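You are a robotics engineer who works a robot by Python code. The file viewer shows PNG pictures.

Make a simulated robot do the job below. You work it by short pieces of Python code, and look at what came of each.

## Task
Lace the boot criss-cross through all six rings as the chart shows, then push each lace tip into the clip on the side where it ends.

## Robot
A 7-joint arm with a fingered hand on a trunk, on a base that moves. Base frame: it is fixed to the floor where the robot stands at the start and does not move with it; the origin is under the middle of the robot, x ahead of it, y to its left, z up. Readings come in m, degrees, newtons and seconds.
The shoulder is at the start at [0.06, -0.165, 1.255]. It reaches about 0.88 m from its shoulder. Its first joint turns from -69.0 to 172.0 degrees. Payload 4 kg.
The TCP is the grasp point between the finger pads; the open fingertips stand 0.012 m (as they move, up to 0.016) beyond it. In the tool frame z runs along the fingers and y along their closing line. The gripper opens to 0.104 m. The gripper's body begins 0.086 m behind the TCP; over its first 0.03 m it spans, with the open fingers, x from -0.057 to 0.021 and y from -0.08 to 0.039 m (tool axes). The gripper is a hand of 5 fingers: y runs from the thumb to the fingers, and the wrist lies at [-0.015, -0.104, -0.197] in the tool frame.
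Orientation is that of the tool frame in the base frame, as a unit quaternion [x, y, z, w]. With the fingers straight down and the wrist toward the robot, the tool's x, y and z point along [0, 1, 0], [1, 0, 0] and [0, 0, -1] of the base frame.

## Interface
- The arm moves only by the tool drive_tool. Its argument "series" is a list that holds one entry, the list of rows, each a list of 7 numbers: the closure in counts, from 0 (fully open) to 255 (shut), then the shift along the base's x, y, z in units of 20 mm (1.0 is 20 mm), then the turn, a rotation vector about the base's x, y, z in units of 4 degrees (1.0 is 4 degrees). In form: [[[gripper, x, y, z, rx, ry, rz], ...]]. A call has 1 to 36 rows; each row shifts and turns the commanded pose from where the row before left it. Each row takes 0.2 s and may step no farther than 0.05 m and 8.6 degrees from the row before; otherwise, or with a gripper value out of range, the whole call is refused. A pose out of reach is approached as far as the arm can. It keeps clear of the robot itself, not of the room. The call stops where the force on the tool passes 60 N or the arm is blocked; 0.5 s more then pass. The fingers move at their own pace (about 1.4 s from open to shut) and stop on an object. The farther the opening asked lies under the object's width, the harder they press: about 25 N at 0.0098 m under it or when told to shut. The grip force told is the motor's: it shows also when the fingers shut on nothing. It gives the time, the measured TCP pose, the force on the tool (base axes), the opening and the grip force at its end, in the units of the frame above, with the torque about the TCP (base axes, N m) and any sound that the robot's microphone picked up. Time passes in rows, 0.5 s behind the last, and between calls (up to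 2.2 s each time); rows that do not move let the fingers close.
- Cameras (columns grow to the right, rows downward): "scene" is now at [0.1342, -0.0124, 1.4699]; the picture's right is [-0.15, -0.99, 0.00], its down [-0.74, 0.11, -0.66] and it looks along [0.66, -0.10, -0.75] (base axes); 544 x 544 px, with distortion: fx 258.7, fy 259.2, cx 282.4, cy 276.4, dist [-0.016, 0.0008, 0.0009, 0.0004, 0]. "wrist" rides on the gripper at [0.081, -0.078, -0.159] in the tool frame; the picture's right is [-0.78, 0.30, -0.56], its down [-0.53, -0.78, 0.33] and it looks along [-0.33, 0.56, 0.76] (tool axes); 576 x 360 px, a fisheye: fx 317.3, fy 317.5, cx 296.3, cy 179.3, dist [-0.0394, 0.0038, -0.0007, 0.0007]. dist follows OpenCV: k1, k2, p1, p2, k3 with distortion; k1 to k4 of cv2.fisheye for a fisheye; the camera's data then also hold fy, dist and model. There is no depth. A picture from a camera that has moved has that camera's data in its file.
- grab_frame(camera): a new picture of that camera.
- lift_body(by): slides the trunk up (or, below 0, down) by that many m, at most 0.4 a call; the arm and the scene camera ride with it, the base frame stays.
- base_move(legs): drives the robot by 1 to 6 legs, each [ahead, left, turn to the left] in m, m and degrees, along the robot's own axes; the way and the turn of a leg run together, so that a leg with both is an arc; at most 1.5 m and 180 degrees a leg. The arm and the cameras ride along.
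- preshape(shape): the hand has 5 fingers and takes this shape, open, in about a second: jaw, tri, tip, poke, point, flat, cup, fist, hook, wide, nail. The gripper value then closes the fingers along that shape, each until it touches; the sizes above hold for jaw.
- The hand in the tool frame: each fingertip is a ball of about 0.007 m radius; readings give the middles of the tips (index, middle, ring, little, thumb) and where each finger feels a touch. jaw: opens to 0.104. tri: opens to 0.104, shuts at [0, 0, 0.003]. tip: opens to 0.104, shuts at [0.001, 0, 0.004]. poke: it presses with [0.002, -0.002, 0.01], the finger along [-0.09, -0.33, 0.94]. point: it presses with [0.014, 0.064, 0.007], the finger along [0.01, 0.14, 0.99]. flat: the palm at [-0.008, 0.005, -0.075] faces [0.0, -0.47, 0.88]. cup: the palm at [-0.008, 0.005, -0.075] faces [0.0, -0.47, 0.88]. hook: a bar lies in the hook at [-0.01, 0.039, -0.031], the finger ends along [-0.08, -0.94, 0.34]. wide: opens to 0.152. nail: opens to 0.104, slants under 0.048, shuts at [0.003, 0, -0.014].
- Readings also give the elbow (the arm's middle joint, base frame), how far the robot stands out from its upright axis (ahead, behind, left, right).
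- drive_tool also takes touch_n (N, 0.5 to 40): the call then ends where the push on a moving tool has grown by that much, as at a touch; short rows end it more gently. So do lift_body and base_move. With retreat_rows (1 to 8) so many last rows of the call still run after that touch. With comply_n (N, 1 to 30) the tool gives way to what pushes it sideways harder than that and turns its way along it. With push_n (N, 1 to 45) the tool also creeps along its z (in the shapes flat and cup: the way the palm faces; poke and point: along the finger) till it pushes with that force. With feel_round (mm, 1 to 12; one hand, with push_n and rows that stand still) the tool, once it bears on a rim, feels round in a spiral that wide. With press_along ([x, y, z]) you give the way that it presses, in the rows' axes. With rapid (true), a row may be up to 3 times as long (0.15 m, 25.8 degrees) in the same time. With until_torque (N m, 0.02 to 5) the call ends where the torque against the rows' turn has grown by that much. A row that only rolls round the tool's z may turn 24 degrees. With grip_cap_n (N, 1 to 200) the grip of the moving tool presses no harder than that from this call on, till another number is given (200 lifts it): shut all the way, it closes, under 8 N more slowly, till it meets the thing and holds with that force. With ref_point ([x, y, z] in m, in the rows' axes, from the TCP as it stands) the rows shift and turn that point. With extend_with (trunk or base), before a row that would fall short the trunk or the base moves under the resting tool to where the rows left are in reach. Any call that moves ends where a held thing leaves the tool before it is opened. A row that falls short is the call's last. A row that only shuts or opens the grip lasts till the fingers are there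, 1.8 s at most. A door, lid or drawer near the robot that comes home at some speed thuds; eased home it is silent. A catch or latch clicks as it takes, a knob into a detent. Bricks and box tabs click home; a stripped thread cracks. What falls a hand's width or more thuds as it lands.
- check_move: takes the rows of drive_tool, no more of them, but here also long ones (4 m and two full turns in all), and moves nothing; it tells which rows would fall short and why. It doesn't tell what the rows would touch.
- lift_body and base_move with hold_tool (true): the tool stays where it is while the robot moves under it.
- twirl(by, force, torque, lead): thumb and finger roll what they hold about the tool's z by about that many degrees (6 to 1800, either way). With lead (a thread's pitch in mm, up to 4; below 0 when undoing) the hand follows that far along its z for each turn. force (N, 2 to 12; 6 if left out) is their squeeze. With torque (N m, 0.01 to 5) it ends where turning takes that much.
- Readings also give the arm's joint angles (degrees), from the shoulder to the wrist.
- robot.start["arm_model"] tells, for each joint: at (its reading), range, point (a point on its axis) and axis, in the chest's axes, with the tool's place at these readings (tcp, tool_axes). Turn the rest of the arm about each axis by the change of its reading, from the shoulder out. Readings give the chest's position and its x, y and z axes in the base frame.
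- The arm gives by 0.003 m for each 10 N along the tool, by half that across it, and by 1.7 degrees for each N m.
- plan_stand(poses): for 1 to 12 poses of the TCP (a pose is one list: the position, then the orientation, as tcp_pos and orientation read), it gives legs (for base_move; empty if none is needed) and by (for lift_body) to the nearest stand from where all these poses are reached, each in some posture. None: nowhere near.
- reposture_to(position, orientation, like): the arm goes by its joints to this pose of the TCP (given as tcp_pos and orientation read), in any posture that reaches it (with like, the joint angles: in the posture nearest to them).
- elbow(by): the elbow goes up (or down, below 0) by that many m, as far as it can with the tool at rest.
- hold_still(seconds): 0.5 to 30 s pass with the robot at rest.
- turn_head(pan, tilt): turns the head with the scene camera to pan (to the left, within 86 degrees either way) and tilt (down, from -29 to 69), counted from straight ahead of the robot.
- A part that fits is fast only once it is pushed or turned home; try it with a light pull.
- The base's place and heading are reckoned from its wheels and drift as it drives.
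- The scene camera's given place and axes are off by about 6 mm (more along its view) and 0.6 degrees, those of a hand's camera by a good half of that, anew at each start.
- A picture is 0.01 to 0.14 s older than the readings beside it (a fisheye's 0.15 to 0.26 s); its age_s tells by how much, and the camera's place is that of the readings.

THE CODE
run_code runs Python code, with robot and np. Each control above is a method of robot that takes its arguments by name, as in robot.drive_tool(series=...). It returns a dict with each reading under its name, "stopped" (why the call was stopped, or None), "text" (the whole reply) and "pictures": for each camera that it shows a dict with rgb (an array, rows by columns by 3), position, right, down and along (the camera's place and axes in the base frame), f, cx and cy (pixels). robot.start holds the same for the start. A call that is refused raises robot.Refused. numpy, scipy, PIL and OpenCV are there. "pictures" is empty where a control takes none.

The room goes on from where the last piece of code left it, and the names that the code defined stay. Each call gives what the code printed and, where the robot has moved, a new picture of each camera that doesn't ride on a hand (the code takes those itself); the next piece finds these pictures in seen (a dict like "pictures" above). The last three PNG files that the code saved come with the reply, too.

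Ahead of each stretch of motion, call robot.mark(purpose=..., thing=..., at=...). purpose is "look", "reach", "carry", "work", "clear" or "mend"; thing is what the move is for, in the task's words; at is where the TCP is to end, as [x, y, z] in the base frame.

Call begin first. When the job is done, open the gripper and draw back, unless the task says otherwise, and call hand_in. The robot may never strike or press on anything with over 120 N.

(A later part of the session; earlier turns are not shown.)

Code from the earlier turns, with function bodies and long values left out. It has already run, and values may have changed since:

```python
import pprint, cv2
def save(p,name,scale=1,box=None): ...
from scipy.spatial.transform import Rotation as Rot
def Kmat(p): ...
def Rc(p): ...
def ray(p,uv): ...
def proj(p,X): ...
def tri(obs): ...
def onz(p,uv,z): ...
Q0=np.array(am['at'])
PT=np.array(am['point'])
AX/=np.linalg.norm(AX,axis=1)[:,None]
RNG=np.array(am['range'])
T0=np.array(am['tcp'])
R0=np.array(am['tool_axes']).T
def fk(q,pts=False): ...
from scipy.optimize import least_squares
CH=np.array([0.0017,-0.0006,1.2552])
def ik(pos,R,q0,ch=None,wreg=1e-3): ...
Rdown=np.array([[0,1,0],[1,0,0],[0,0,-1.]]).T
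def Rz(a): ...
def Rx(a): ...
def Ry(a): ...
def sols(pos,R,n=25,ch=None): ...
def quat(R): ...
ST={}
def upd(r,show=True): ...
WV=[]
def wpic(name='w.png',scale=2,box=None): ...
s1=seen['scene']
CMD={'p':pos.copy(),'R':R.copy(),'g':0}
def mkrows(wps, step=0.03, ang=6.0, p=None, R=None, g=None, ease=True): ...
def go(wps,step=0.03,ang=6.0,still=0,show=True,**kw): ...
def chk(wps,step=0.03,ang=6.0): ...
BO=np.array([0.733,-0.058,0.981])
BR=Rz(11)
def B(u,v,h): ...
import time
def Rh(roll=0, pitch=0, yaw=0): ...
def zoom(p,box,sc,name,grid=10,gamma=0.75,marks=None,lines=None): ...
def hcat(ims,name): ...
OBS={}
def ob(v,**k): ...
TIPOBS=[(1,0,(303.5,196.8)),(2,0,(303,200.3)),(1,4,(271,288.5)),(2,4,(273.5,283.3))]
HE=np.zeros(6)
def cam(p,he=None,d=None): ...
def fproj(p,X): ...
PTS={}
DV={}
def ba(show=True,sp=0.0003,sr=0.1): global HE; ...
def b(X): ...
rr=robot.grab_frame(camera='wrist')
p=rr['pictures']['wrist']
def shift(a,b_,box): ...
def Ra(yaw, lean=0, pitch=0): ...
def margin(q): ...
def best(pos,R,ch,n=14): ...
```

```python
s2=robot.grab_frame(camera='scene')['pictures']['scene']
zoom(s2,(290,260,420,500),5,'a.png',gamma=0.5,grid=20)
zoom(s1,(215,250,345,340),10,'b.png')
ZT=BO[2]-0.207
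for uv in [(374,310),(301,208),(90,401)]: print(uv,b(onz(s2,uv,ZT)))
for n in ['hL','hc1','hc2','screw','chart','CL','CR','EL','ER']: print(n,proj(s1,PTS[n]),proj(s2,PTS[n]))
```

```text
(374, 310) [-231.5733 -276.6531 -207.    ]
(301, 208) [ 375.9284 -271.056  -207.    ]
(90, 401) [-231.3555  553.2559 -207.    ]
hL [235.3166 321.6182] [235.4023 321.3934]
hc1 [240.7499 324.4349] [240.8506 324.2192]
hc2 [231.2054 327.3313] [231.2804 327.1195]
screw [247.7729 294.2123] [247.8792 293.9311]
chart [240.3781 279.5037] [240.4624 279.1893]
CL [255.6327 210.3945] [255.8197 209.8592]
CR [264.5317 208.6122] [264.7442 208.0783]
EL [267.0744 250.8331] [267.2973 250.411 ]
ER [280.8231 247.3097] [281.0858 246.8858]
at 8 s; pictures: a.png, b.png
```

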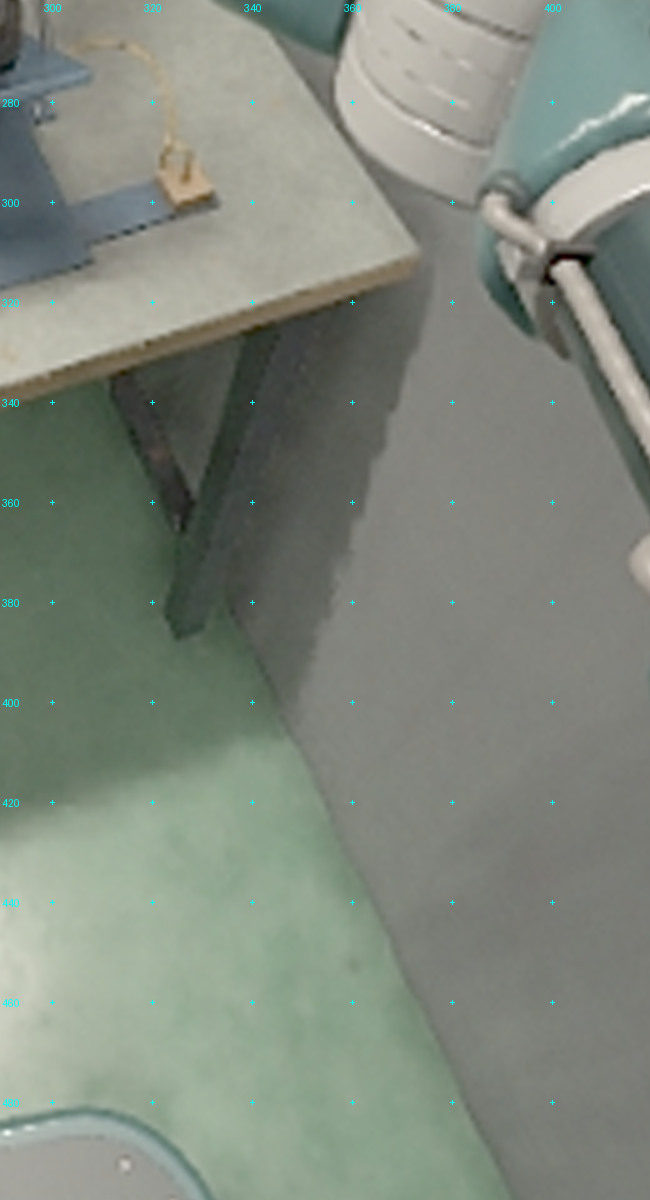

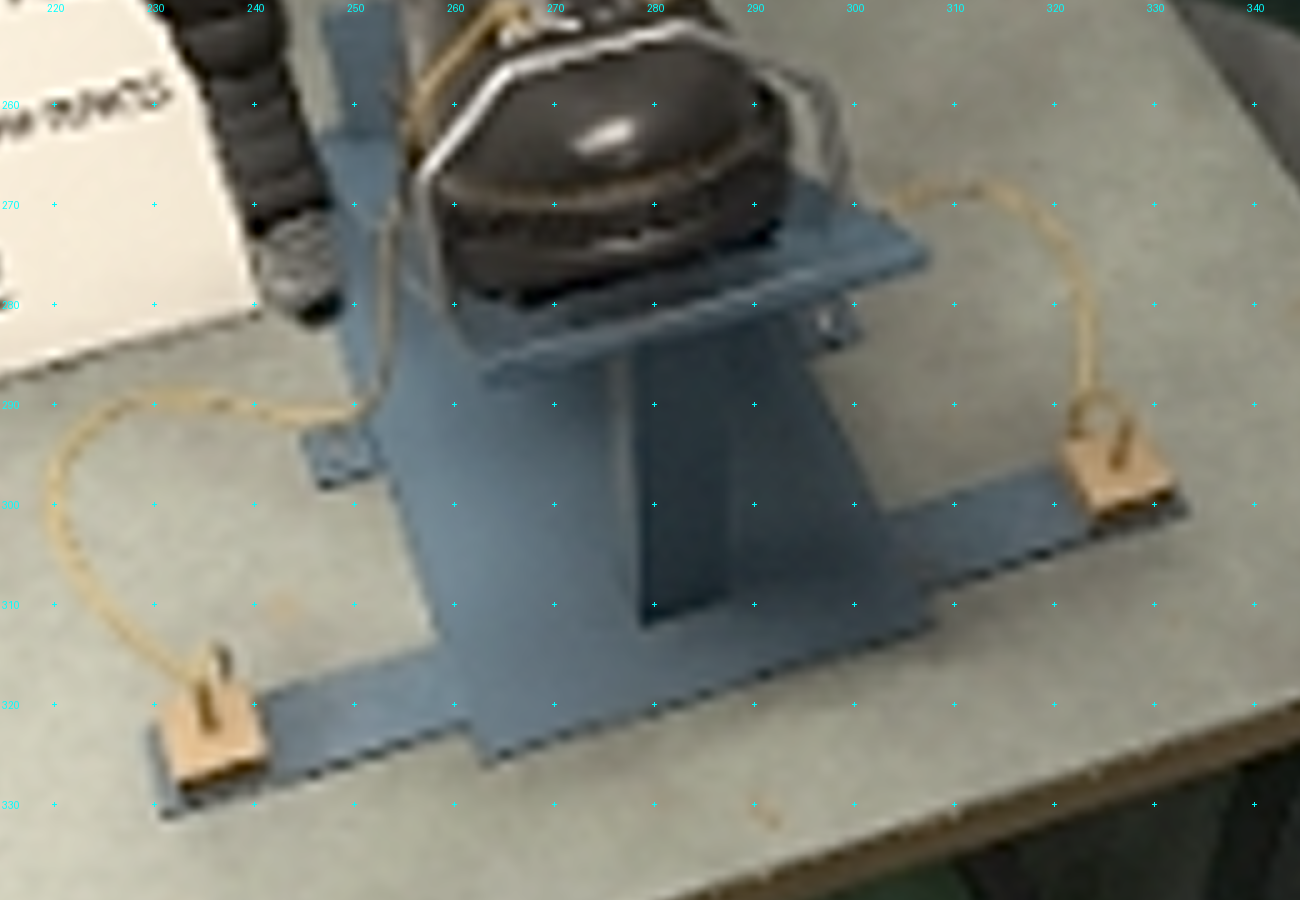

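```python
for uv in [(336,381),(391,498),(360,433)]: print(uv,b(onz(s2,uv,0)),onz(s2,uv,0))
hR=onz(s1,(326.3,296.0),PTS['hL'][2]);print('hR',b(hR),b(onz(s1,(235.5,322.3),PTS['hL'][2])))
for uv in [(327.4,291.8),(235,317.7)]:
    o,d=ray(s1,uv); 
    H=hR if uv[0]>300 else PTS['hL']
    t=np.dot((H-o)[:2],d[:2])/np.dot(d[:2],d[:2]);print(b(o+t*d))
for yaw in [90,70,50,110]:
  for nm,v in [('R',-0.157),('L',0.153)]:
    R=Ra(yaw,-55) ; S=best(B(-0.137,v,-0.17),R,CH,14)
    print(yaw,nm,np.round(BR.T@R[:,0],2),np.round(BR.T@R[:,2],2),'wrist',np.round(b(B(-0.137,v,-0.17)+R@[-0.015,-0.104,-0.197])),'cam',np.round(b(B(-0.137,v,-0.17)+R@[0.081,-0.078,-0.159])))
    for q in (S or [])[:3]: print('    ',np.round(q),np.round(b(fk(q,True)[2][3]+CH)))
```

```text
(336, 381) [-186.1612 -297.4715 -981.    ] [ 0.607  -0.3855  0.    ]
(391, 498) [-717.2722 -292.0486 -981.    ] [ 0.0846 -0.4815  0.    ]
(360, 433) [-454.2972 -292.6289 -981.    ] [ 0.3429 -0.4319  0.    ]
hR [-141.0085 -149.4134 -188.1262] [-139.3847  152.9376 -188.1262]
[-141.42   -149.9996 -165.6959]
[-136.8829  150.9824 -167.328 ]
90 R [-0.57  0.   -0.82] [ 0.82 -0.   -0.57] wrist [-290. -261.  -45.] cam [-314. -235. -145.]
     [ 41.  50. -67.  64. -31.  36.  14.] [-573. -252.  106.]
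     [ 41.  50. -65.  64. -33.  36.  15.] [-574. -251.  103.]
     [ 57.  52. -95.  64.  -1.  33.  -4.] [-546. -263.  149.]
90 L [-0.57  0.   -0.82] [ 0.82 -0.   -0.57] wrist [-290.   49.  -45.] cam [-314.   75. -145.]
     [ 32.  27. -64.  87.  46. -19. -73.] [-537. -147.   17.]
     [  58.   30. -101.   87.  -24.  -12.   24.] [-460. -176.  108.]
     [  61.   29. -107.   87.  -34.  -14.   37.] [-449. -174.  123.]
70 R [-0.54  0.2  -0.82] [ 0.77 -0.28 -0.57] wrist [-316. -202.  -45.] cam [-330. -170. -145.]
     [ 38.  53. -70.  79. -31.   6.  25.] [-593. -260.  108.]
     [ 43.  54. -76.  79.  -1.   6.  -2.] [-585. -265.  120.]
     [  12.   30.  -12.   79. -102.   36.   59.] [-632. -158.  -10.]
70 L [-0.54  0.2  -0.82] [ 0.77 -0.28 -0.57] wrist [-316.  108.  -45.] cam [-330.  140. -145.]
     [ 36.  24. -75.  91. -12. -34.  -4.] [-517. -134.   21.]
     [  64.   22. -114.   91.  -21.  -42.   40.] [-422. -142.  127.]
     [  5.  -4. -22.  91.  16. -36. -87.] [-631.   45.  -62.]
50 R [-0.44  0.37 -0.82] [ 0.63 -0.53 -0.57] wrist [-321. -138.  -45.] cam [-323. -103. -145.]
     [ 12.  34. -25.  87.  24. -23. -54.] [-637. -171.   -2.]
     [  9.  25. -13.  87.  32. -28. -73.] [-641. -128.  -28.]
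     [  70.   49. -120.   87.  -36.  -32.   64.] [-512. -258.  184.]
50 L [-0.44  0.37 -0.82] [ 0.63 -0.53 -0.57] wrist [-321.  172.  -45.] cam [-323.  207. -145.]
     [ 30.  14. -70.  88. -25. -54.   5.] [-522.  -76.  -10.]
     [  9.  -2. -36.  88. -29. -40. -30.] [-611.   34.  -59.]
     [  33.   15.  -73.   88.  156.   55. -172.] [-514.  -82.   -3.]
110 R [-0.54 -0.2  -0.82] [ 0.77  0.28 -0.57] wrist [-245. -307.  -45.] cam [-276. -291. -145.]
     [ 55.  42. -85.  40. -21.  65.  -1.] [-506. -227.  123.]
     [ 58.  42. -94.  40. -12.  64.  -4.] [-499. -228.  134.]
     [  61.   41. -102.   40.   -5.   64.   -6.] [-493. -228.  142.]
110 L [-0.54 -0.2  -0.82] [ 0.77  0.28 -0.57] wrist [-245.    3.  -45.] cam [-276.   19. -145.]
     [ 49.  30. -82.  77. -55.  22.  36.] [-485. -172.   76.]
     [ 58.  30. -97.  77. -28.  17.  18.] [-460. -177.  111.]
     [  60.   30. -101.   77.  -17.   16.   10.] [-453. -177.  121.]
at 8 s; pictures: none, as the robot has not moved
```

```python
def fkJ(q):
    R=np.eye(3);t=np.zeros(3);P=[];A=[]
    for i in range(7):
        P.append(R@PT[i]+t);A.append(R@AX[i])
        a=AX[i];th=np.radians(q[i]-Q0[i]);K=np.array([[0,-a[2],a[1]],[a[2],0,-a[0]],[-a[1],a[0],0]])
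        Ri=np.eye(3)+np.sin(th)*K+(1-np.cos(th))*K@K
        t=t+R@(PT[i]-Ri@PT[i]);R=R@Ri
    p=R@T0+t;P=np.array(P);A=np.array(A)
    return p,R@R0,np.vstack([np.cross(A,p-P).T,A.T]),P
MID=RNG.mean(1);HALF=(RNG[:,1]-RNG[:,0])/2
def dik(pos,R,q,it=40,null=0.0):
    q=q.copy()
    for k in range(it):
        p,Rr,J,P=fkJ(q);e=np.r_[pos-p,Rot.from_matrix(R@Rr.T).as_rotvec()*0.2];J=J.copy();J[3:]*=0.2
        Ji=J.T@np.linalg.inv(J@J.T+1e-5*np.eye(6));dq=Ji@e
        if null and k<it-5:
            z=(q-MID)/HALF;dq+=(np.eye(7)-Ji@J)@(-null*z**7)
        m=np.abs(dq).max();dq*=min(1,0.3/max(m,1e-9))
        q=np.clip(q+np.degrees(dq),RNG[:,0],RNG[:,1])
        if not null and np.linalg.norm(e)<1e-5: break
    p,Rr,J,P=fkJ(q)
    return q,np.linalg.norm(np.r_[pos-p,Rot.from_matrix(R@Rr.T).as_rotvec()*0.2]),P
def stand(u,v,hd,dz):
    o=B(u,v,0);o[2]=1.255+dz;return o,BR@Rz(hd)
res=[]
for u,v,hd,dz in [(u,v,hd,dz) for u in [-0.5] for v in [0.15,0.3,0.42] for hd in [-30,-11,10,35] for dz in [0,0.14]]:
    o,Rb_=stand(u,v,hd,dz)
    for sgn in [1,-1]:
      for seed in [[60,35,-64,100,45,-60,39.],[60,35,-64,100,-135,60,-141.]]:
        q=np.array(seed);ms=[];ev=[];ok=True
        for k,y in enumerate(np.linspace(0,180,10)):
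            R=Ra(sgn*y,10,15);pos=B(0.03*(y/180),0,0.0)
            q,e,P=dik(Rb_.T@(pos-o),Rb_.T@R,q,40 if k==0 else 16,0.4)
            if e>2e-3: ok=False;break
            ms.append(margin(q));ev.append(b(o+Rb_@P[3])[1])
            if k==0:qa=q
        if ok: res.append((min(ms),u,v,hd,dz,sgn,round(min(ev)),np.round(qa),np.round(q)))
for x in sorted(res,key=lambda x:-x[0])[:14]: print(x)
```

```text
(np.float64(25.025835883118106), -0.5, 0.15, 10, 0.14, 1, -306, array([ 13.,  67., -53., 119.,  -6., -46.,  93.]), array([  72.,   41.,  -97.,   78.,   92.,  -90., -128.]))
(np.float64(24.316200307260488), -0.5, 0.3, 10, 0.14, 1, -183, array([  3.,  86., -50., 109., -26., -23., 124.]), array([ 68.,  56., -92.,  76., -93.,  91.,  35.]))
(np.float64(22.581433687131593), -0.5, 0.15, -11, 0.14, 1, -298, array([ 30.,  44., -62., 110.,   6., -46.,  66.]), array([  75.,   10., -102.,   58.,   93.,  -92., -137.]))
(np.float64(20.200575047138898), -0.5, 0.3, -11, 0.14, 1, -188, array([ 30.,  60., -58., 101.,  26., -26.,  52.]), array([  76.,   25., -102.,   58.,   89.,  -92., -152.]))
(np.float64(16.88764556809589), -0.5, 0.15, -11, 0, 1, -316, array([ 46.,  49., -61., 124.,  24., -62.,  64.]), array([  93.,   14., -107.,   70.,  108.,  -98., -133.]))
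(np.float64(15.530578773177012), -0.5, 0.3, -11, 0, 1, -200, array([ 42.,  69., -55., 115.,  45., -39.,  46.]), array([  93.,   29., -108.,   70.,  102.,  -99., -148.]))
(np.float64(12.686645709127035), -0.5, 0.42, -11, 0.14, -1, -75, array([ 44.,  68., -74.,  87.,  78.,  -9.,   8.]), array([ 59., -10.,  56.,  46., -70., -98., 145.]))
(np.float64(11.70692018060447), -0.5, 0.3, 35, 0, 1, -131, array([  67.,  135., -109.,  125.,   -8.,  -11.,  113.]), array([ 20., 105., -46.,  97., -73.,  87.,  34.]))
(np.float64(11.661618130691735), -0.5, 0.3, -30, 0, 1, -173, array([ 54.,  41., -62., 104.,  49., -47.,  32.]), array([  90.,   -1., -106.,   47.,  100., -102., -159.]))
(np.float64(10.331842008152002), -0.5, 0.42, 10, 0, 1, -63, array([ 34., 109., -71., 106.,  41.,   2.,  67.]), array([-53., 130.,  10.,  76., -54.,  77.,  11.]))
(np.float64(10.077568003673882), -0.5, 0.3, 10, 0, 1, -188, array([ 37., 103., -69., 123.,  15., -21.,  93.]), array([-56., 135.,  21.,  86., -55.,  76.,  29.]))
(np.float64(9.483610484011422), -0.5, 0.42, 35, 0, 1, -11, array([  69.,  138., -112.,  104.,    7.,   11.,   95.]), array([ 15., 112., -57.,  84., -65.,  78.,  12.]))
(np.float64(9.37291264113503), -0.5, 0.15, 10, 0, 1, -327, array([ 30.,  80., -53., 135.,  18., -55.,  86.]), array([  93.,   46., -105.,   88.,  105.,  -98., -124.]))
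(np.float64(9.234554867229576), -0.5, 0.42, 10, 0, -1, -72, array([  30.,  109.,  -69.,  106., -122.,   -3., -129.]), array([  93.,   70., -106.,   76.,  -88.,  102.,   20.]))
at 8 s; pictures: none, as the robot has not moved
```

```python
robot.mark(purpose='reach',thing='a stand for lacing the boot',at=[0.7445,-0.111,1.14])
r=upd(robot.lift_body(by=0.12))
r=upd(robot.base_move(legs=[[0.195,0.164,11.0]],hold_tool=True));print(r['text'])
def wpic(name='w.png',scale=2,box=None):
    prev=None
    for i in range(8):
        p=robot.grab_frame(camera='wrist')['pictures']['wrist']
        if prev is not None and np.abs(p['position']-prev['position']).max()<1.5e-4 and np.abs(cv2.blur(p['rgb'].astype(np.float32)-prev['rgb'],(3,3))).max()<14: break
        prev=p;time.sleep(0.25)
    p['tcp']=ST['p'].copy();p['R']=ST['R'].copy();p['tips']=ST['r']['fingertips'];p['cmd']=(CMD['p'].copy(),CMD['R'].copy());WV.append(p)
    if name: save(p,name,scale,box)
    print('WV',len(WV)-1,'tries',i,'cam in tool',np.round(p['R'].T@(p['position']-p['tcp'])*1000,1));return p
CMD.update(p=ST['p'].copy(),R=ST['R'].copy())
w=wpic()
```

```text
t 10.2 stop None p [0.7443, -0.1104, 1.1395] F [0.1, 0.2, -1.1] w 0.0419 g 0.1 q [77.7, 13.5, -84.4, 63.2, 20.2, -82.4, 27.4] elb [0.3857, -0.224, 1.305]
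t 16.0 stop None p [0.745, -0.1086, 1.139] F [0.8, -0.3, 0.4] w 0.0419 g 0.1 q [67.2, 72.5, -81.7, 121.7, 19.6, -89.2, 37.2] elb [0.4403, -0.2614, 1.3349]
time_s: 16.0
tcp_pos: [0.745, -0.1086, 1.139]
orientation: [0.578, 0.708, -0.256, 0.314]
contact_force: [0.8, -0.3, 0.4]
moment: [0.0, 0.01, 0.02]
width: 0.0419
grasp_force: 0.1
shape: tip
fingertips: [[0.0, 0.029, 0.0042], [-0.0097, -0.0055, -0.0469], [-0.0253, -0.0064, -0.0559], [-0.0356, -0.0084, -0.0628], [-0.0001, -0.0302, 0.0033]]
joint angles: [67.2, 72.5, -81.7, 121.7, 19.6, -89.2, 37.2]
elbow: [0.4403, -0.2614, 1.3349]
trunk travel left (down, up): [-0.872, 0.038]
robot x, y, heading: [0.1771, 0.176, 11.6]
stands out: [0.551, 0.24, 0.24, 0.558]
chest position: [0.1807, 0.178, 1.3764]
chest axes: [[0.9804, 0.1971, -0.0018], [-0.197, 0.9804, 0.0036], [0.0025, -0.0032, 1.0]]
head pan, tilt: [-8.5, 48.3]
WV 4 tries 1 cam in tool [  80.9  -77.  -160.3]
at 16 s; pictures: scene, w.png
```

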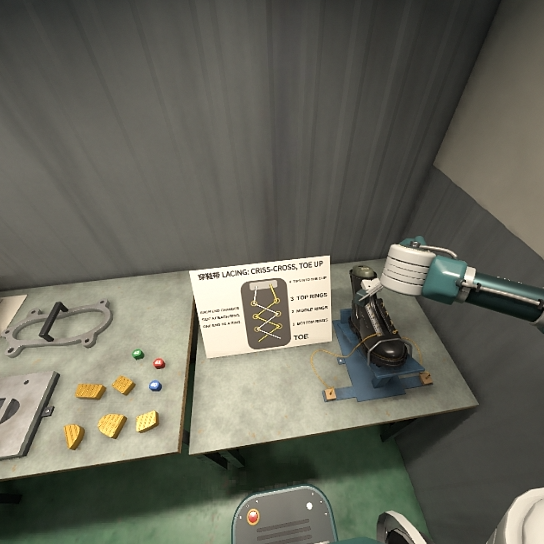

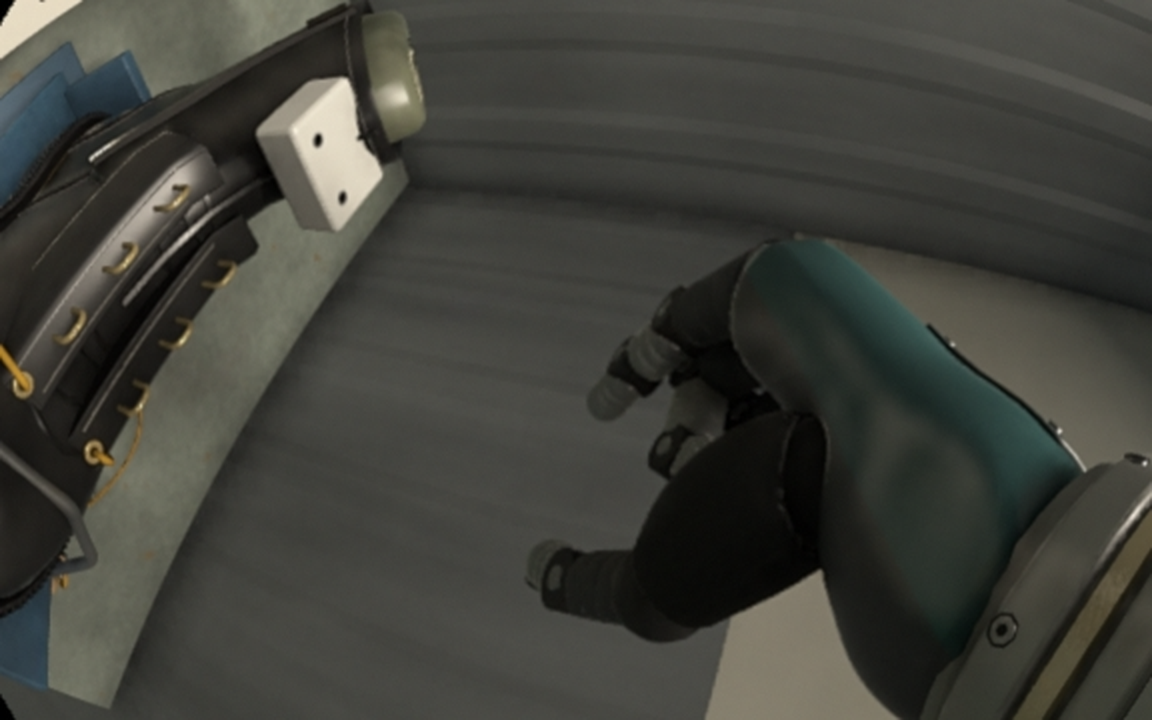

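```python
c=cam(WV[4])
names=['L1a','L2a','L3a','R1a','R2a','R3a','L1t','L2t','L3t','R1t','R2t','R3t','EL','ER','CL','CR']
uv=fproj(c,np.array([PTS[n] for n in names]))
for n,x in zip(names,uv): print(n,np.round(x,1))
zoom(WV[4],(0,80,130,240),8,'a.png',marks=uv)
zoom(WV[4],(120,30,220,130),8,'b.png',marks=uv)
```

```text
L1a [ 27.6 174.3]
L2a [ 52.5 140.5]
L3a [ 77.5 110. ]
R1a [ 60. 209.]
R2a [ 80.5 177. ]
R3a [101.8 147.1]
L1t [ 39.1 170.3]
L2t [ 64.2 136. ]
L3t [ 89.7 105.5]
R1t [ 72.5 205.9]
R2t [ 93.5 173.8]
R3t [114.4 144.7]
EL [ 12.7 198.5]
ER [ 47.9 231.4]
CL [158.3  76.1]
CR [170.6 104.9]
at 16 s; pictures: a.png, b.png
```

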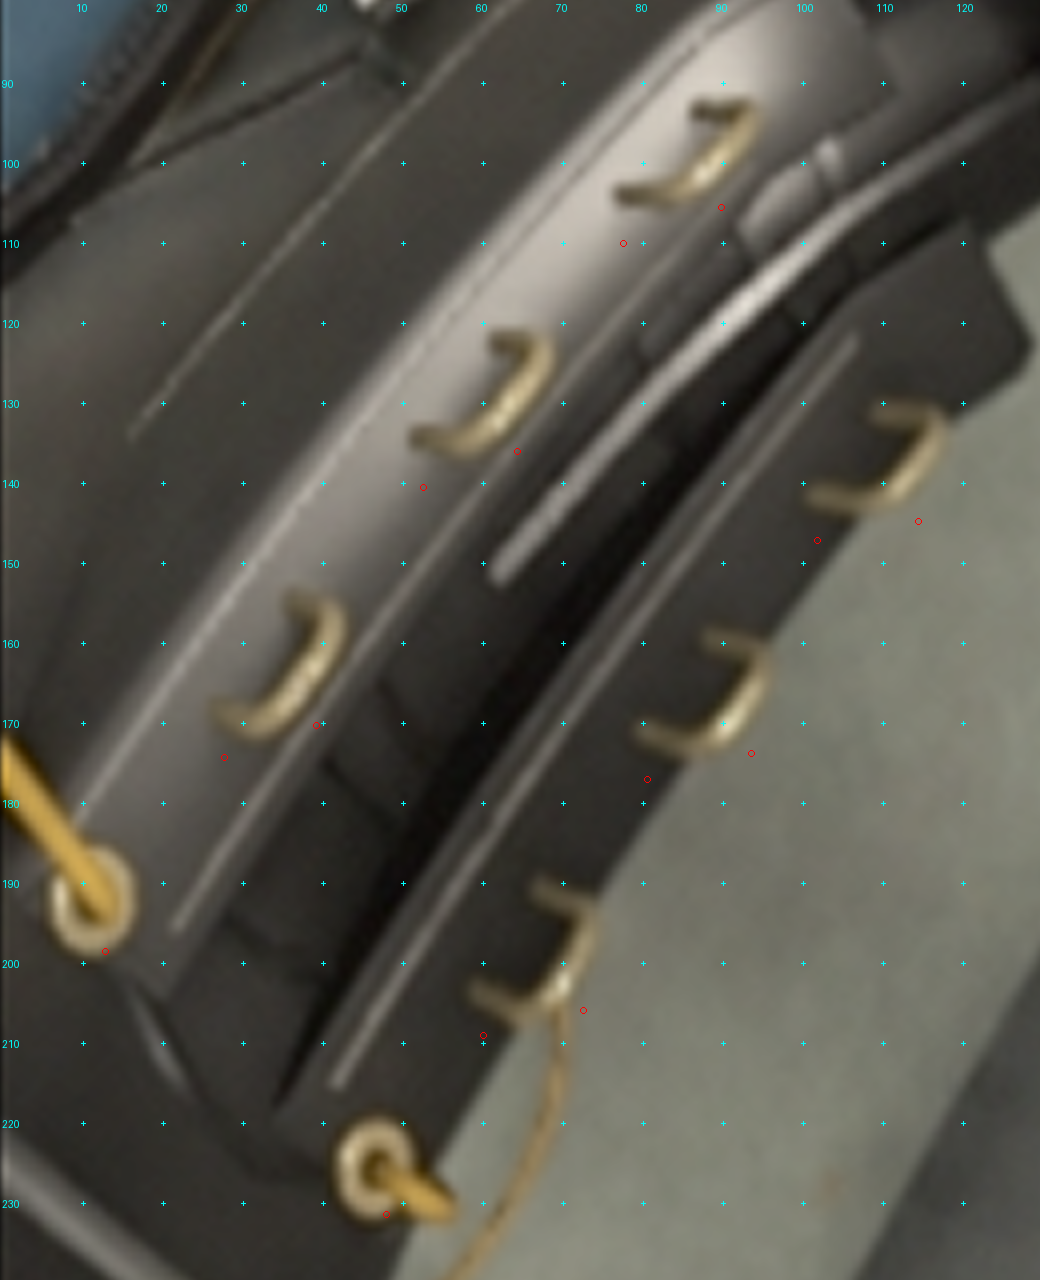

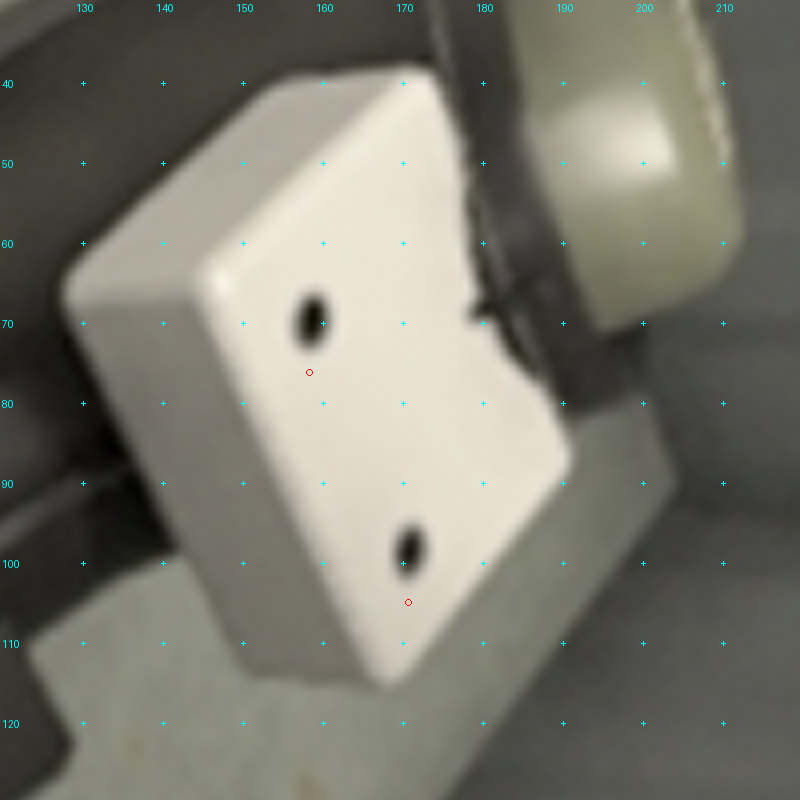

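```python
ob(4,L1a=(26.8,168.5),L2a=(51.7,134.4),L3a=(77.3,103.8),R1a=(59,203.5),R2a=(79.7,171),R3a=(101,141.3),R1b=(67,190.5),R2b=(88.3,159.2),R3b=(109.3,131),
 L1b=(36,154.7),L2b=(61.5,122.2),L3b=(86.7,93.2),L1t=(38.5,163.5),L2t=(63.7,129.3),L3t=(89.5,99.2),R1t=(71.7,199.3),R2t=(93,167),R3t=(114.3,137.7),EL=(11.2,192),ER=(46.7,225.5),CL=(158.5,69.7),CR=(170.8,98.4))
ob(2,L1b=(154,196.3),L2b=(187,143.8),L3b=(216,101.8))
TIPOBS=[(2,0,(303,200.3)),(2,4,(273.5,283.3))]
OLD={0,1,2,3};SP={0:0.001,1:0.0015};DR=np.zeros(3);X_FIX=BO.copy()
def camd(v,he,d,dr):
    q=cam(WV[v],he,d)
    if v in OLD:
        Rr=Rz(np.degrees(dr[2]));q['position']=X_FIX+Rr@(q['position']-X_FIX)+[dr[0],dr[1],0]
        for k in ['right','down','along']: q[k]=Rr@q[k]
    return q
def ba(show=True,sp=0.0005,sr=0.1,only=None):
    global HE,DR
    names=[n for n,o in OBS.items() if len(o)>=2];views=sorted({v for n in names for v in OBS[n]})
    X0=[PTS[n] if n in PTS else tri([(camd(v,HE,None,DR),uv) for v,uv in OBS[n].items()])[0] for n in names]
    idx={v:[i for i,n in enumerate(names) if v in OBS[n]] for v in views}
    UV={v:np.array([OBS[names[i]][v] for i in idx[v]]) for v in views}
    spv=np.array([SP.get(v,sp) for v in views])[:,None];n0=9+6*len(views)
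    def f(x):
        he=x[:6];dr=x[6:9];D=x[9:n0].reshape(-1,6);X=x[n0:].reshape(-1,3)
        r=[he[:3]/0.003,he[3:]/np.radians(0.4),dr/0.02,(D[:,:3]/spv).ravel(),(D[:,3:]/np.radians(sr)).ravel()]
        for v,k,uv in TIPOBS:
            p=WV[v];pp=cam(p,he);tcp=p['position']-p['R']@CAMT
            r.append((fproj(pp,tcp+p['R']@np.array(p['tips'][k]))[0]-uv)/1.5)
        for j,v in enumerate(views):
            r.append(((fproj(camd(v,he,D[j],dr),X[idx[v]])-UV[v])/0.5).ravel())
        return np.concatenate(r)
    s=least_squares(f,np.r_[HE,DR,np.ravel([DV.get(v,np.zeros(6)) for v in views]),np.ravel(X0)],x_scale=1e-3,loss='soft_l1',f_scale=2,max_nfev=25)
    HE=s.x[:6];DR=s.x[6:9];X=s.x[n0:].reshape(-1,3);D=s.x[9:n0].reshape(-1,6)
    C=np.linalg.inv(s.jac.T@s.jac);sd=np.sqrt(np.diag(C))
    print('HE',HE[:3]*1000,np.degrees(HE[3:]),'sd',sd[:3]*1000,np.degrees(sd[3:6]),'rms',np.sqrt(np.mean(s.fun**2)),'DR',DR[:2]*1000,np.degrees(DR[2]))
    for j,v in enumerate(views):
        DV[v]=D[j]
        if show: print(' view',v,np.round(D[j,:3]*1000,2),np.round(np.degrees(D[j,3:]),2))
    for i,n in enumerate(names):
        PTS[n]=X[i]
        if show and (only is None or n in only): print(n,np.round(b(X[i]),1),'sd',np.round(sd[n0+3*i:][:3]*1000,1),'res',[float(np.round(np.linalg.norm(fproj(camd(v,HE,DV[v],DR),X[i])[0]-uv),1)) for v,uv in OBS[n].items()])
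CAMT=np.array([0.0818,-0.0777,-0.1592])
ba()
```

```text
HE [ 0.0278 -0.3094  1.4033] [-0.2911  0.1945  0.4357] sd [1.1025 0.949  1.5189] [0.1972 0.2428 0.2938] rms 0.6110997273781799 DR [3.6357 4.9295] 0.47995923875000224
 view 0 [-0.32 -0.11 -0.49] [-0.07  0.02 -0.03]
 view 1 [-3.95  1.05  1.03] [-0.09  0.02  0.02]
 view 2 [ 0.26 -0.06 -0.39] [ 0.23 -0.    0.01]
 view 3 [ 0.1  -0.02  0.07] [-0.01 -0.03  0.  ]
 view 4 [-0.   -0.    0.31] [-0.   -0.02 -0.  ]
L3a [23.8 26.1 -4.4] sd [1.5 1.9 1.3] res [0.0, 0.0, 0.1]
L2a [-7.  25.8 -5.1] sd [1.4 2.  1.3] res [0.1, 0.1, 0.2]
L1a [-37.7  25.6  -5.6] sd [1.4 2.  1.3] res [0.3, 0.1, 0.5]
R3a [ 23.7 -14.6  -4.5] sd [1.5 2.  1.3] res [0.2, 0.2, 0.4]
R2a [ -7.5 -14.6  -4.5] sd [1.4 2.  1.3] res [0.1, 0.0, 0.2]
R1a [-38.2 -14.6  -4.3] sd [1.4 2.  1.3] res [0.5, 0.2, 0.3]
R3b [ 35.4 -14.5  -4.1] sd [1.6 2.  1.3] res [0.5, 0.1, 0.4]
R2b [  4.5 -14.7  -4.6] sd [1.5 2.  1.3] res [0.5, 0.4, 0.2]
R1b [-26.3 -14.8  -4.9] sd [1.4 2.  1.3] res [0.3, 0.2, 0.1]
EL [-58.   25.8  -4.5] sd [1.4 2.  1.3] res [0.3, 0.1, 0.8, 0.2]
ER [-58.  -15.1  -4. ] sd [1.4 2.  1.3] res [0.4, 0.3, 0.1]
CL [70.9 19.3 44.3] sd [1.6 1.7 1.2] res [0.2, 0.4, 0.3]
CR [70.5 -8.3 44.5] sd [1.6 1.8 1.1] res [0.2, 0.3, 0.1]
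L3t [28.4 26.6  8.4] sd [1.5 1.9 1.3] res [0.7, 0.5, 0.1]
L2t [-1.8 26.3  7.8] sd [1.4 1.9 1.3] res [0.2, 0.1, 0.1]
L1t [-31.9  26.    7.6] sd [1.4 1.9 1.3] res [0.5, 0.1, 0.3]
R3t [ 28.7 -14.9   8.3] sd [1.5 1.9 1.2] res [0.3, 0.2, 0.6]
R2t [ -1.3 -14.9   8.1] sd [1.4 1.9 1.2] res [0.4, 0.1, 0.4]
R1t [-31.5 -15.    7.7] sd [1.4 1.9 1.2] res [0.4, 0.1, 0.4]
chart [  37.9  105.8 -198.3] sd [2.  3.  3.2] res [1.3, 0.9, 0.1, 1.8]
screw [ -32.6   96.9 -200.3] sd [1.9 3.  2.8] res [0.3, 0.1, 0.2]
spot [ -85.8  128.6 -205. ] sd [2.  3.1 3.2] res [0.2, 0.2]
hL [-134.2  159.1 -184. ] sd [2.  3.1 2.4] res [0.8, 0.3, 0.6]
hc1 [-147.6  145.8 -186.5] sd [2.  3.1 2.4] res [0.8, 0.4, 0.4]
hc2 [-148.   174.9 -186.3] sd [2.  3.1 2.4] res [0.3, 0.4, 0.7]
plate [-150.1  180.4 -199.4] sd [2.3 3.2 3.3] res [0.3, 0.4]
L1b [-26.   25.7  -5.5] sd [1.4 2.  1.5] res [0.0, 0.0]
L2b [ 4.9 25.7 -5.1] sd [1.6 2.  1.5] res [0.0, 0.0]
L3b [35.6 25.9 -4.6] sd [1.7 2.  1.5] res [0.2, 0.1]
at 16 s; pictures: none, as the robot has not moved
```

```python
BO=B(-0.0014,0.0057,0.001);BR=Rz(11.2)
def chest():
    return ST['ch'],np.array(ST['r']['chest axes']).T
def sim(wps,step=0.03,ang=6.0,every=4):
    rows,*_=mkrows(wps,step,ang);o,Rb_=chest();q=ST['q'].copy();p=CMD['p'].copy();R=CMD['R'].copy()
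    for i,rw in enumerate(rows):
        p=p+np.array(rw[1:4])*0.02;R=Rot.from_rotvec(np.array(rw[4:])*4,degrees=True).as_matrix()@R
        q,e,P=dik(Rb_.T@(p-o),Rb_.T@R,q,20)
        if i%every==every-1 or i==len(rows)-1: print(i,'e%.4f'%e,np.round(q).astype(int),'tcp',np.round(b(p)),'elb',np.round(b(o+Rb_@P[3])),'wr',np.round(b(o+Rb_@P[5])),'cam',np.round(b(p+R@CAMT)))
print(b(ST['p']),b(ST['r']['elbow']))
Rg=Ra(60,-60);gp=B(-0.134,-0.154,-0.166)
wps=[(B(-0.17,-0.13,0.02),Ra(45,-55),None),(gp-Rg[:,2]*0.04+[0,0,0.05],Rg,190)]
sim(wps);chk(wps)
```

```text
[  3.3233 -57.672  157.    ] [-325.2527 -148.3787  352.9   ]
3 e0.0000 [ 53  95 -94 131 -10 -56  47] tcp [-83. -94.  88.] elb [-444. -172.  397.] wr [-237.   -1.  222.] cam [-223.   38.  123.]
7 e0.0000 [  47  103 -113  119  -72  -41   86] tcp [-170. -130.   20.] elb [-485. -167.  428.] wr [-352.  -96.  145.] cam [-350.  -60.   44.]
11 e0.0000 [  40   81 -123   89  -93  -58  103] tcp [-164. -137.  -96.] elb [-399. -165.  333.] wr [-358. -145.   16.] cam [-358. -115.  -87.]
12 every row is in reach
fingertips at the last pose, as now bent (base frame): [[0.609, -0.192, 0.885], [0.561, -0.21, 0.918], [0.56, -0.213, 0.936], [0.56, -0.214, 0.949], [0.589, -0.247, 0.885]]
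at 16 s; pictures: scene
```

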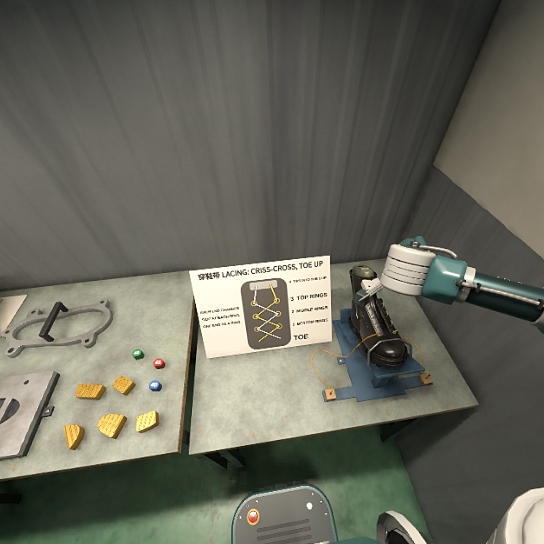

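```python
robot.mark(purpose='reach',thing='the right lace tip',at=gp.tolist())
r=go(wps);print(r['fingertips'])
w=wpic()
c=fproj(cam(w),gp)[0];print(c)
zoom(w,(c[0]-60,c[1]-50,c[0]+60,c[1]+50),10,'a.png',marks=[c])
```

```text
t 18.9 stop None p [0.5984, -0.2175, 0.886] F [0.2, 0.6, -0.1] w 0.0235 g 0.1 q [41.5, 81.4, -123.9, 90.0, -92.6, -58.1, 102.4] elb [0.369, -0.2888, 1.3167]
  err mm [2.2 1.1 0. ] deg [0.09 0.05 0.24]
[[0.0011, 0.0176, 0.0052], [-0.0087, -0.0045, -0.0487], [-0.0253, -0.0064, -0.0559], [-0.0362, -0.0076, -0.0628], [0.001, -0.0172, 0.002]]
WV 5 tries 1 cam in tool [  81.9  -77.3 -159.4]
[197.0978 227.9104]
at 19 s; pictures: scene, w.png, a.png
```

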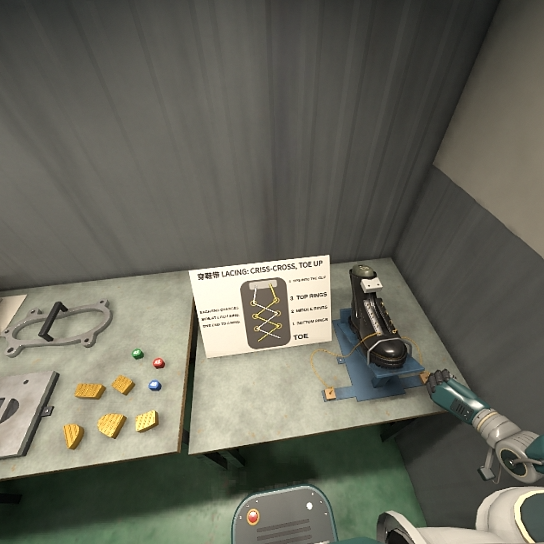

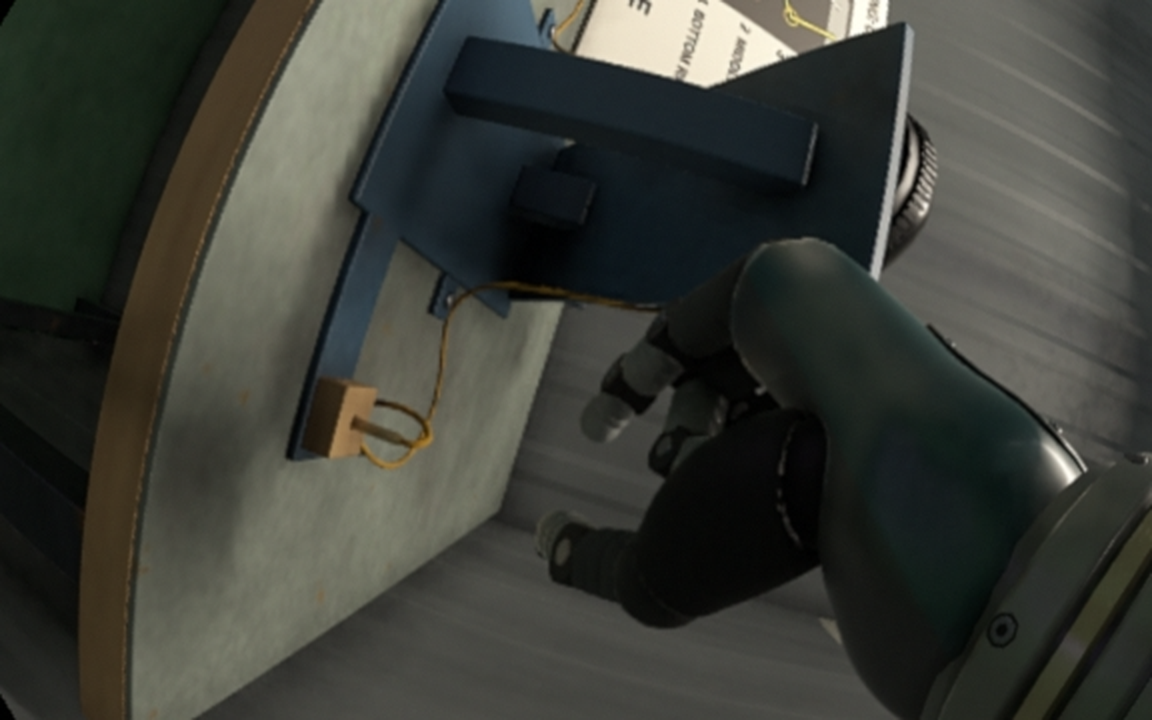

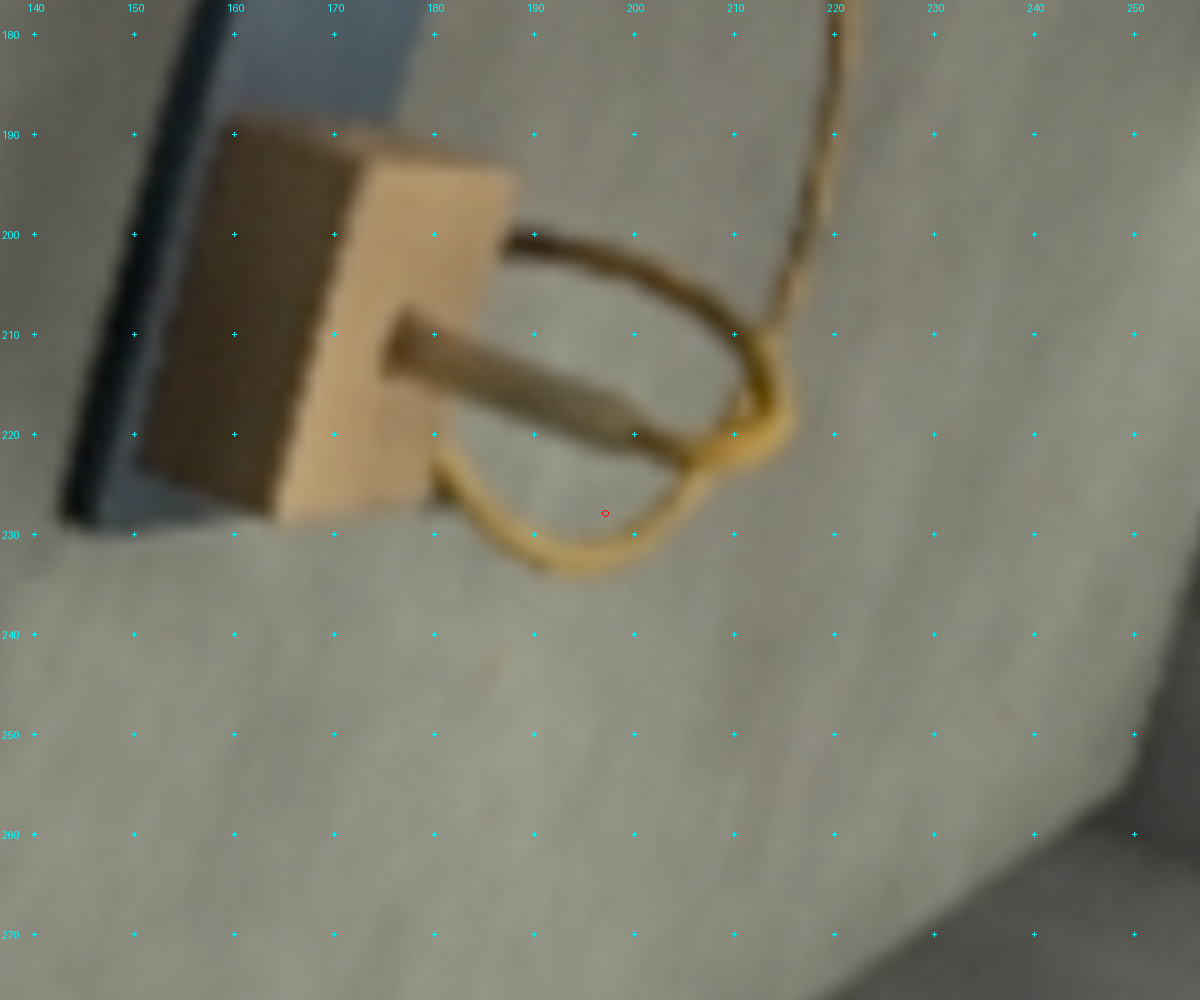

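```python
def onh(p,uv,h): return onz(p,uv,BO[2]+h/1000)
def onplane(p,uv,X0,n):
    o,d=ray(p,uv);return o+d*np.dot(X0-o,n)/np.dot(d,n)
c5=cam(WV[5])
for uv in [(177.3,211),(173.3,192.3),(188.3,194),(163.8,228.5)]: print(b(onh(c5,uv,-186.5)))
ob(5,hR=(177.0,211),aR=(200.5,220),r1=(173.3,192.3),r2=(188.3,194),r3=(163.8,228.5),r4=(150.3,223),r5=(159,188.5))
gp=B(-0.136,-0.158,-0.168)
r=go([(gp-Rg[:,2]*0.03,Rg,200)])
w=wpic()
c=fproj(cam(w),gp)[0];print(c)
zoom(w,(c[0]-70,c[1]-55,c[0]+50,c[1]+45),10,'a.png',marks=[c])
```

```text
[-131.3579 -147.7321 -186.5   ]
[-147.5205 -133.6913 -186.5   ]
[-119.5894 -133.5345 -186.5   ]
[-146.8358 -161.0905 -186.5   ]
t 20.4 stop None p [0.6051, -0.2257, 0.8299] F [0.0, -0.7, 0.4] w 0.0226 g 0.1 q [35.2, 70.5, -123.5, 75.8, -89.4, -63.1, 107.2] elb [0.3956, -0.2624, 1.2615]
  err mm [1.9 0.  0.9] deg [0.07 0.15 0.08]
WV 6 tries 1 cam in tool [  82.6  -78.6 -158.9]
[269.2819 245.4074]
at 20 s; pictures: scene, w.png, a.png
```

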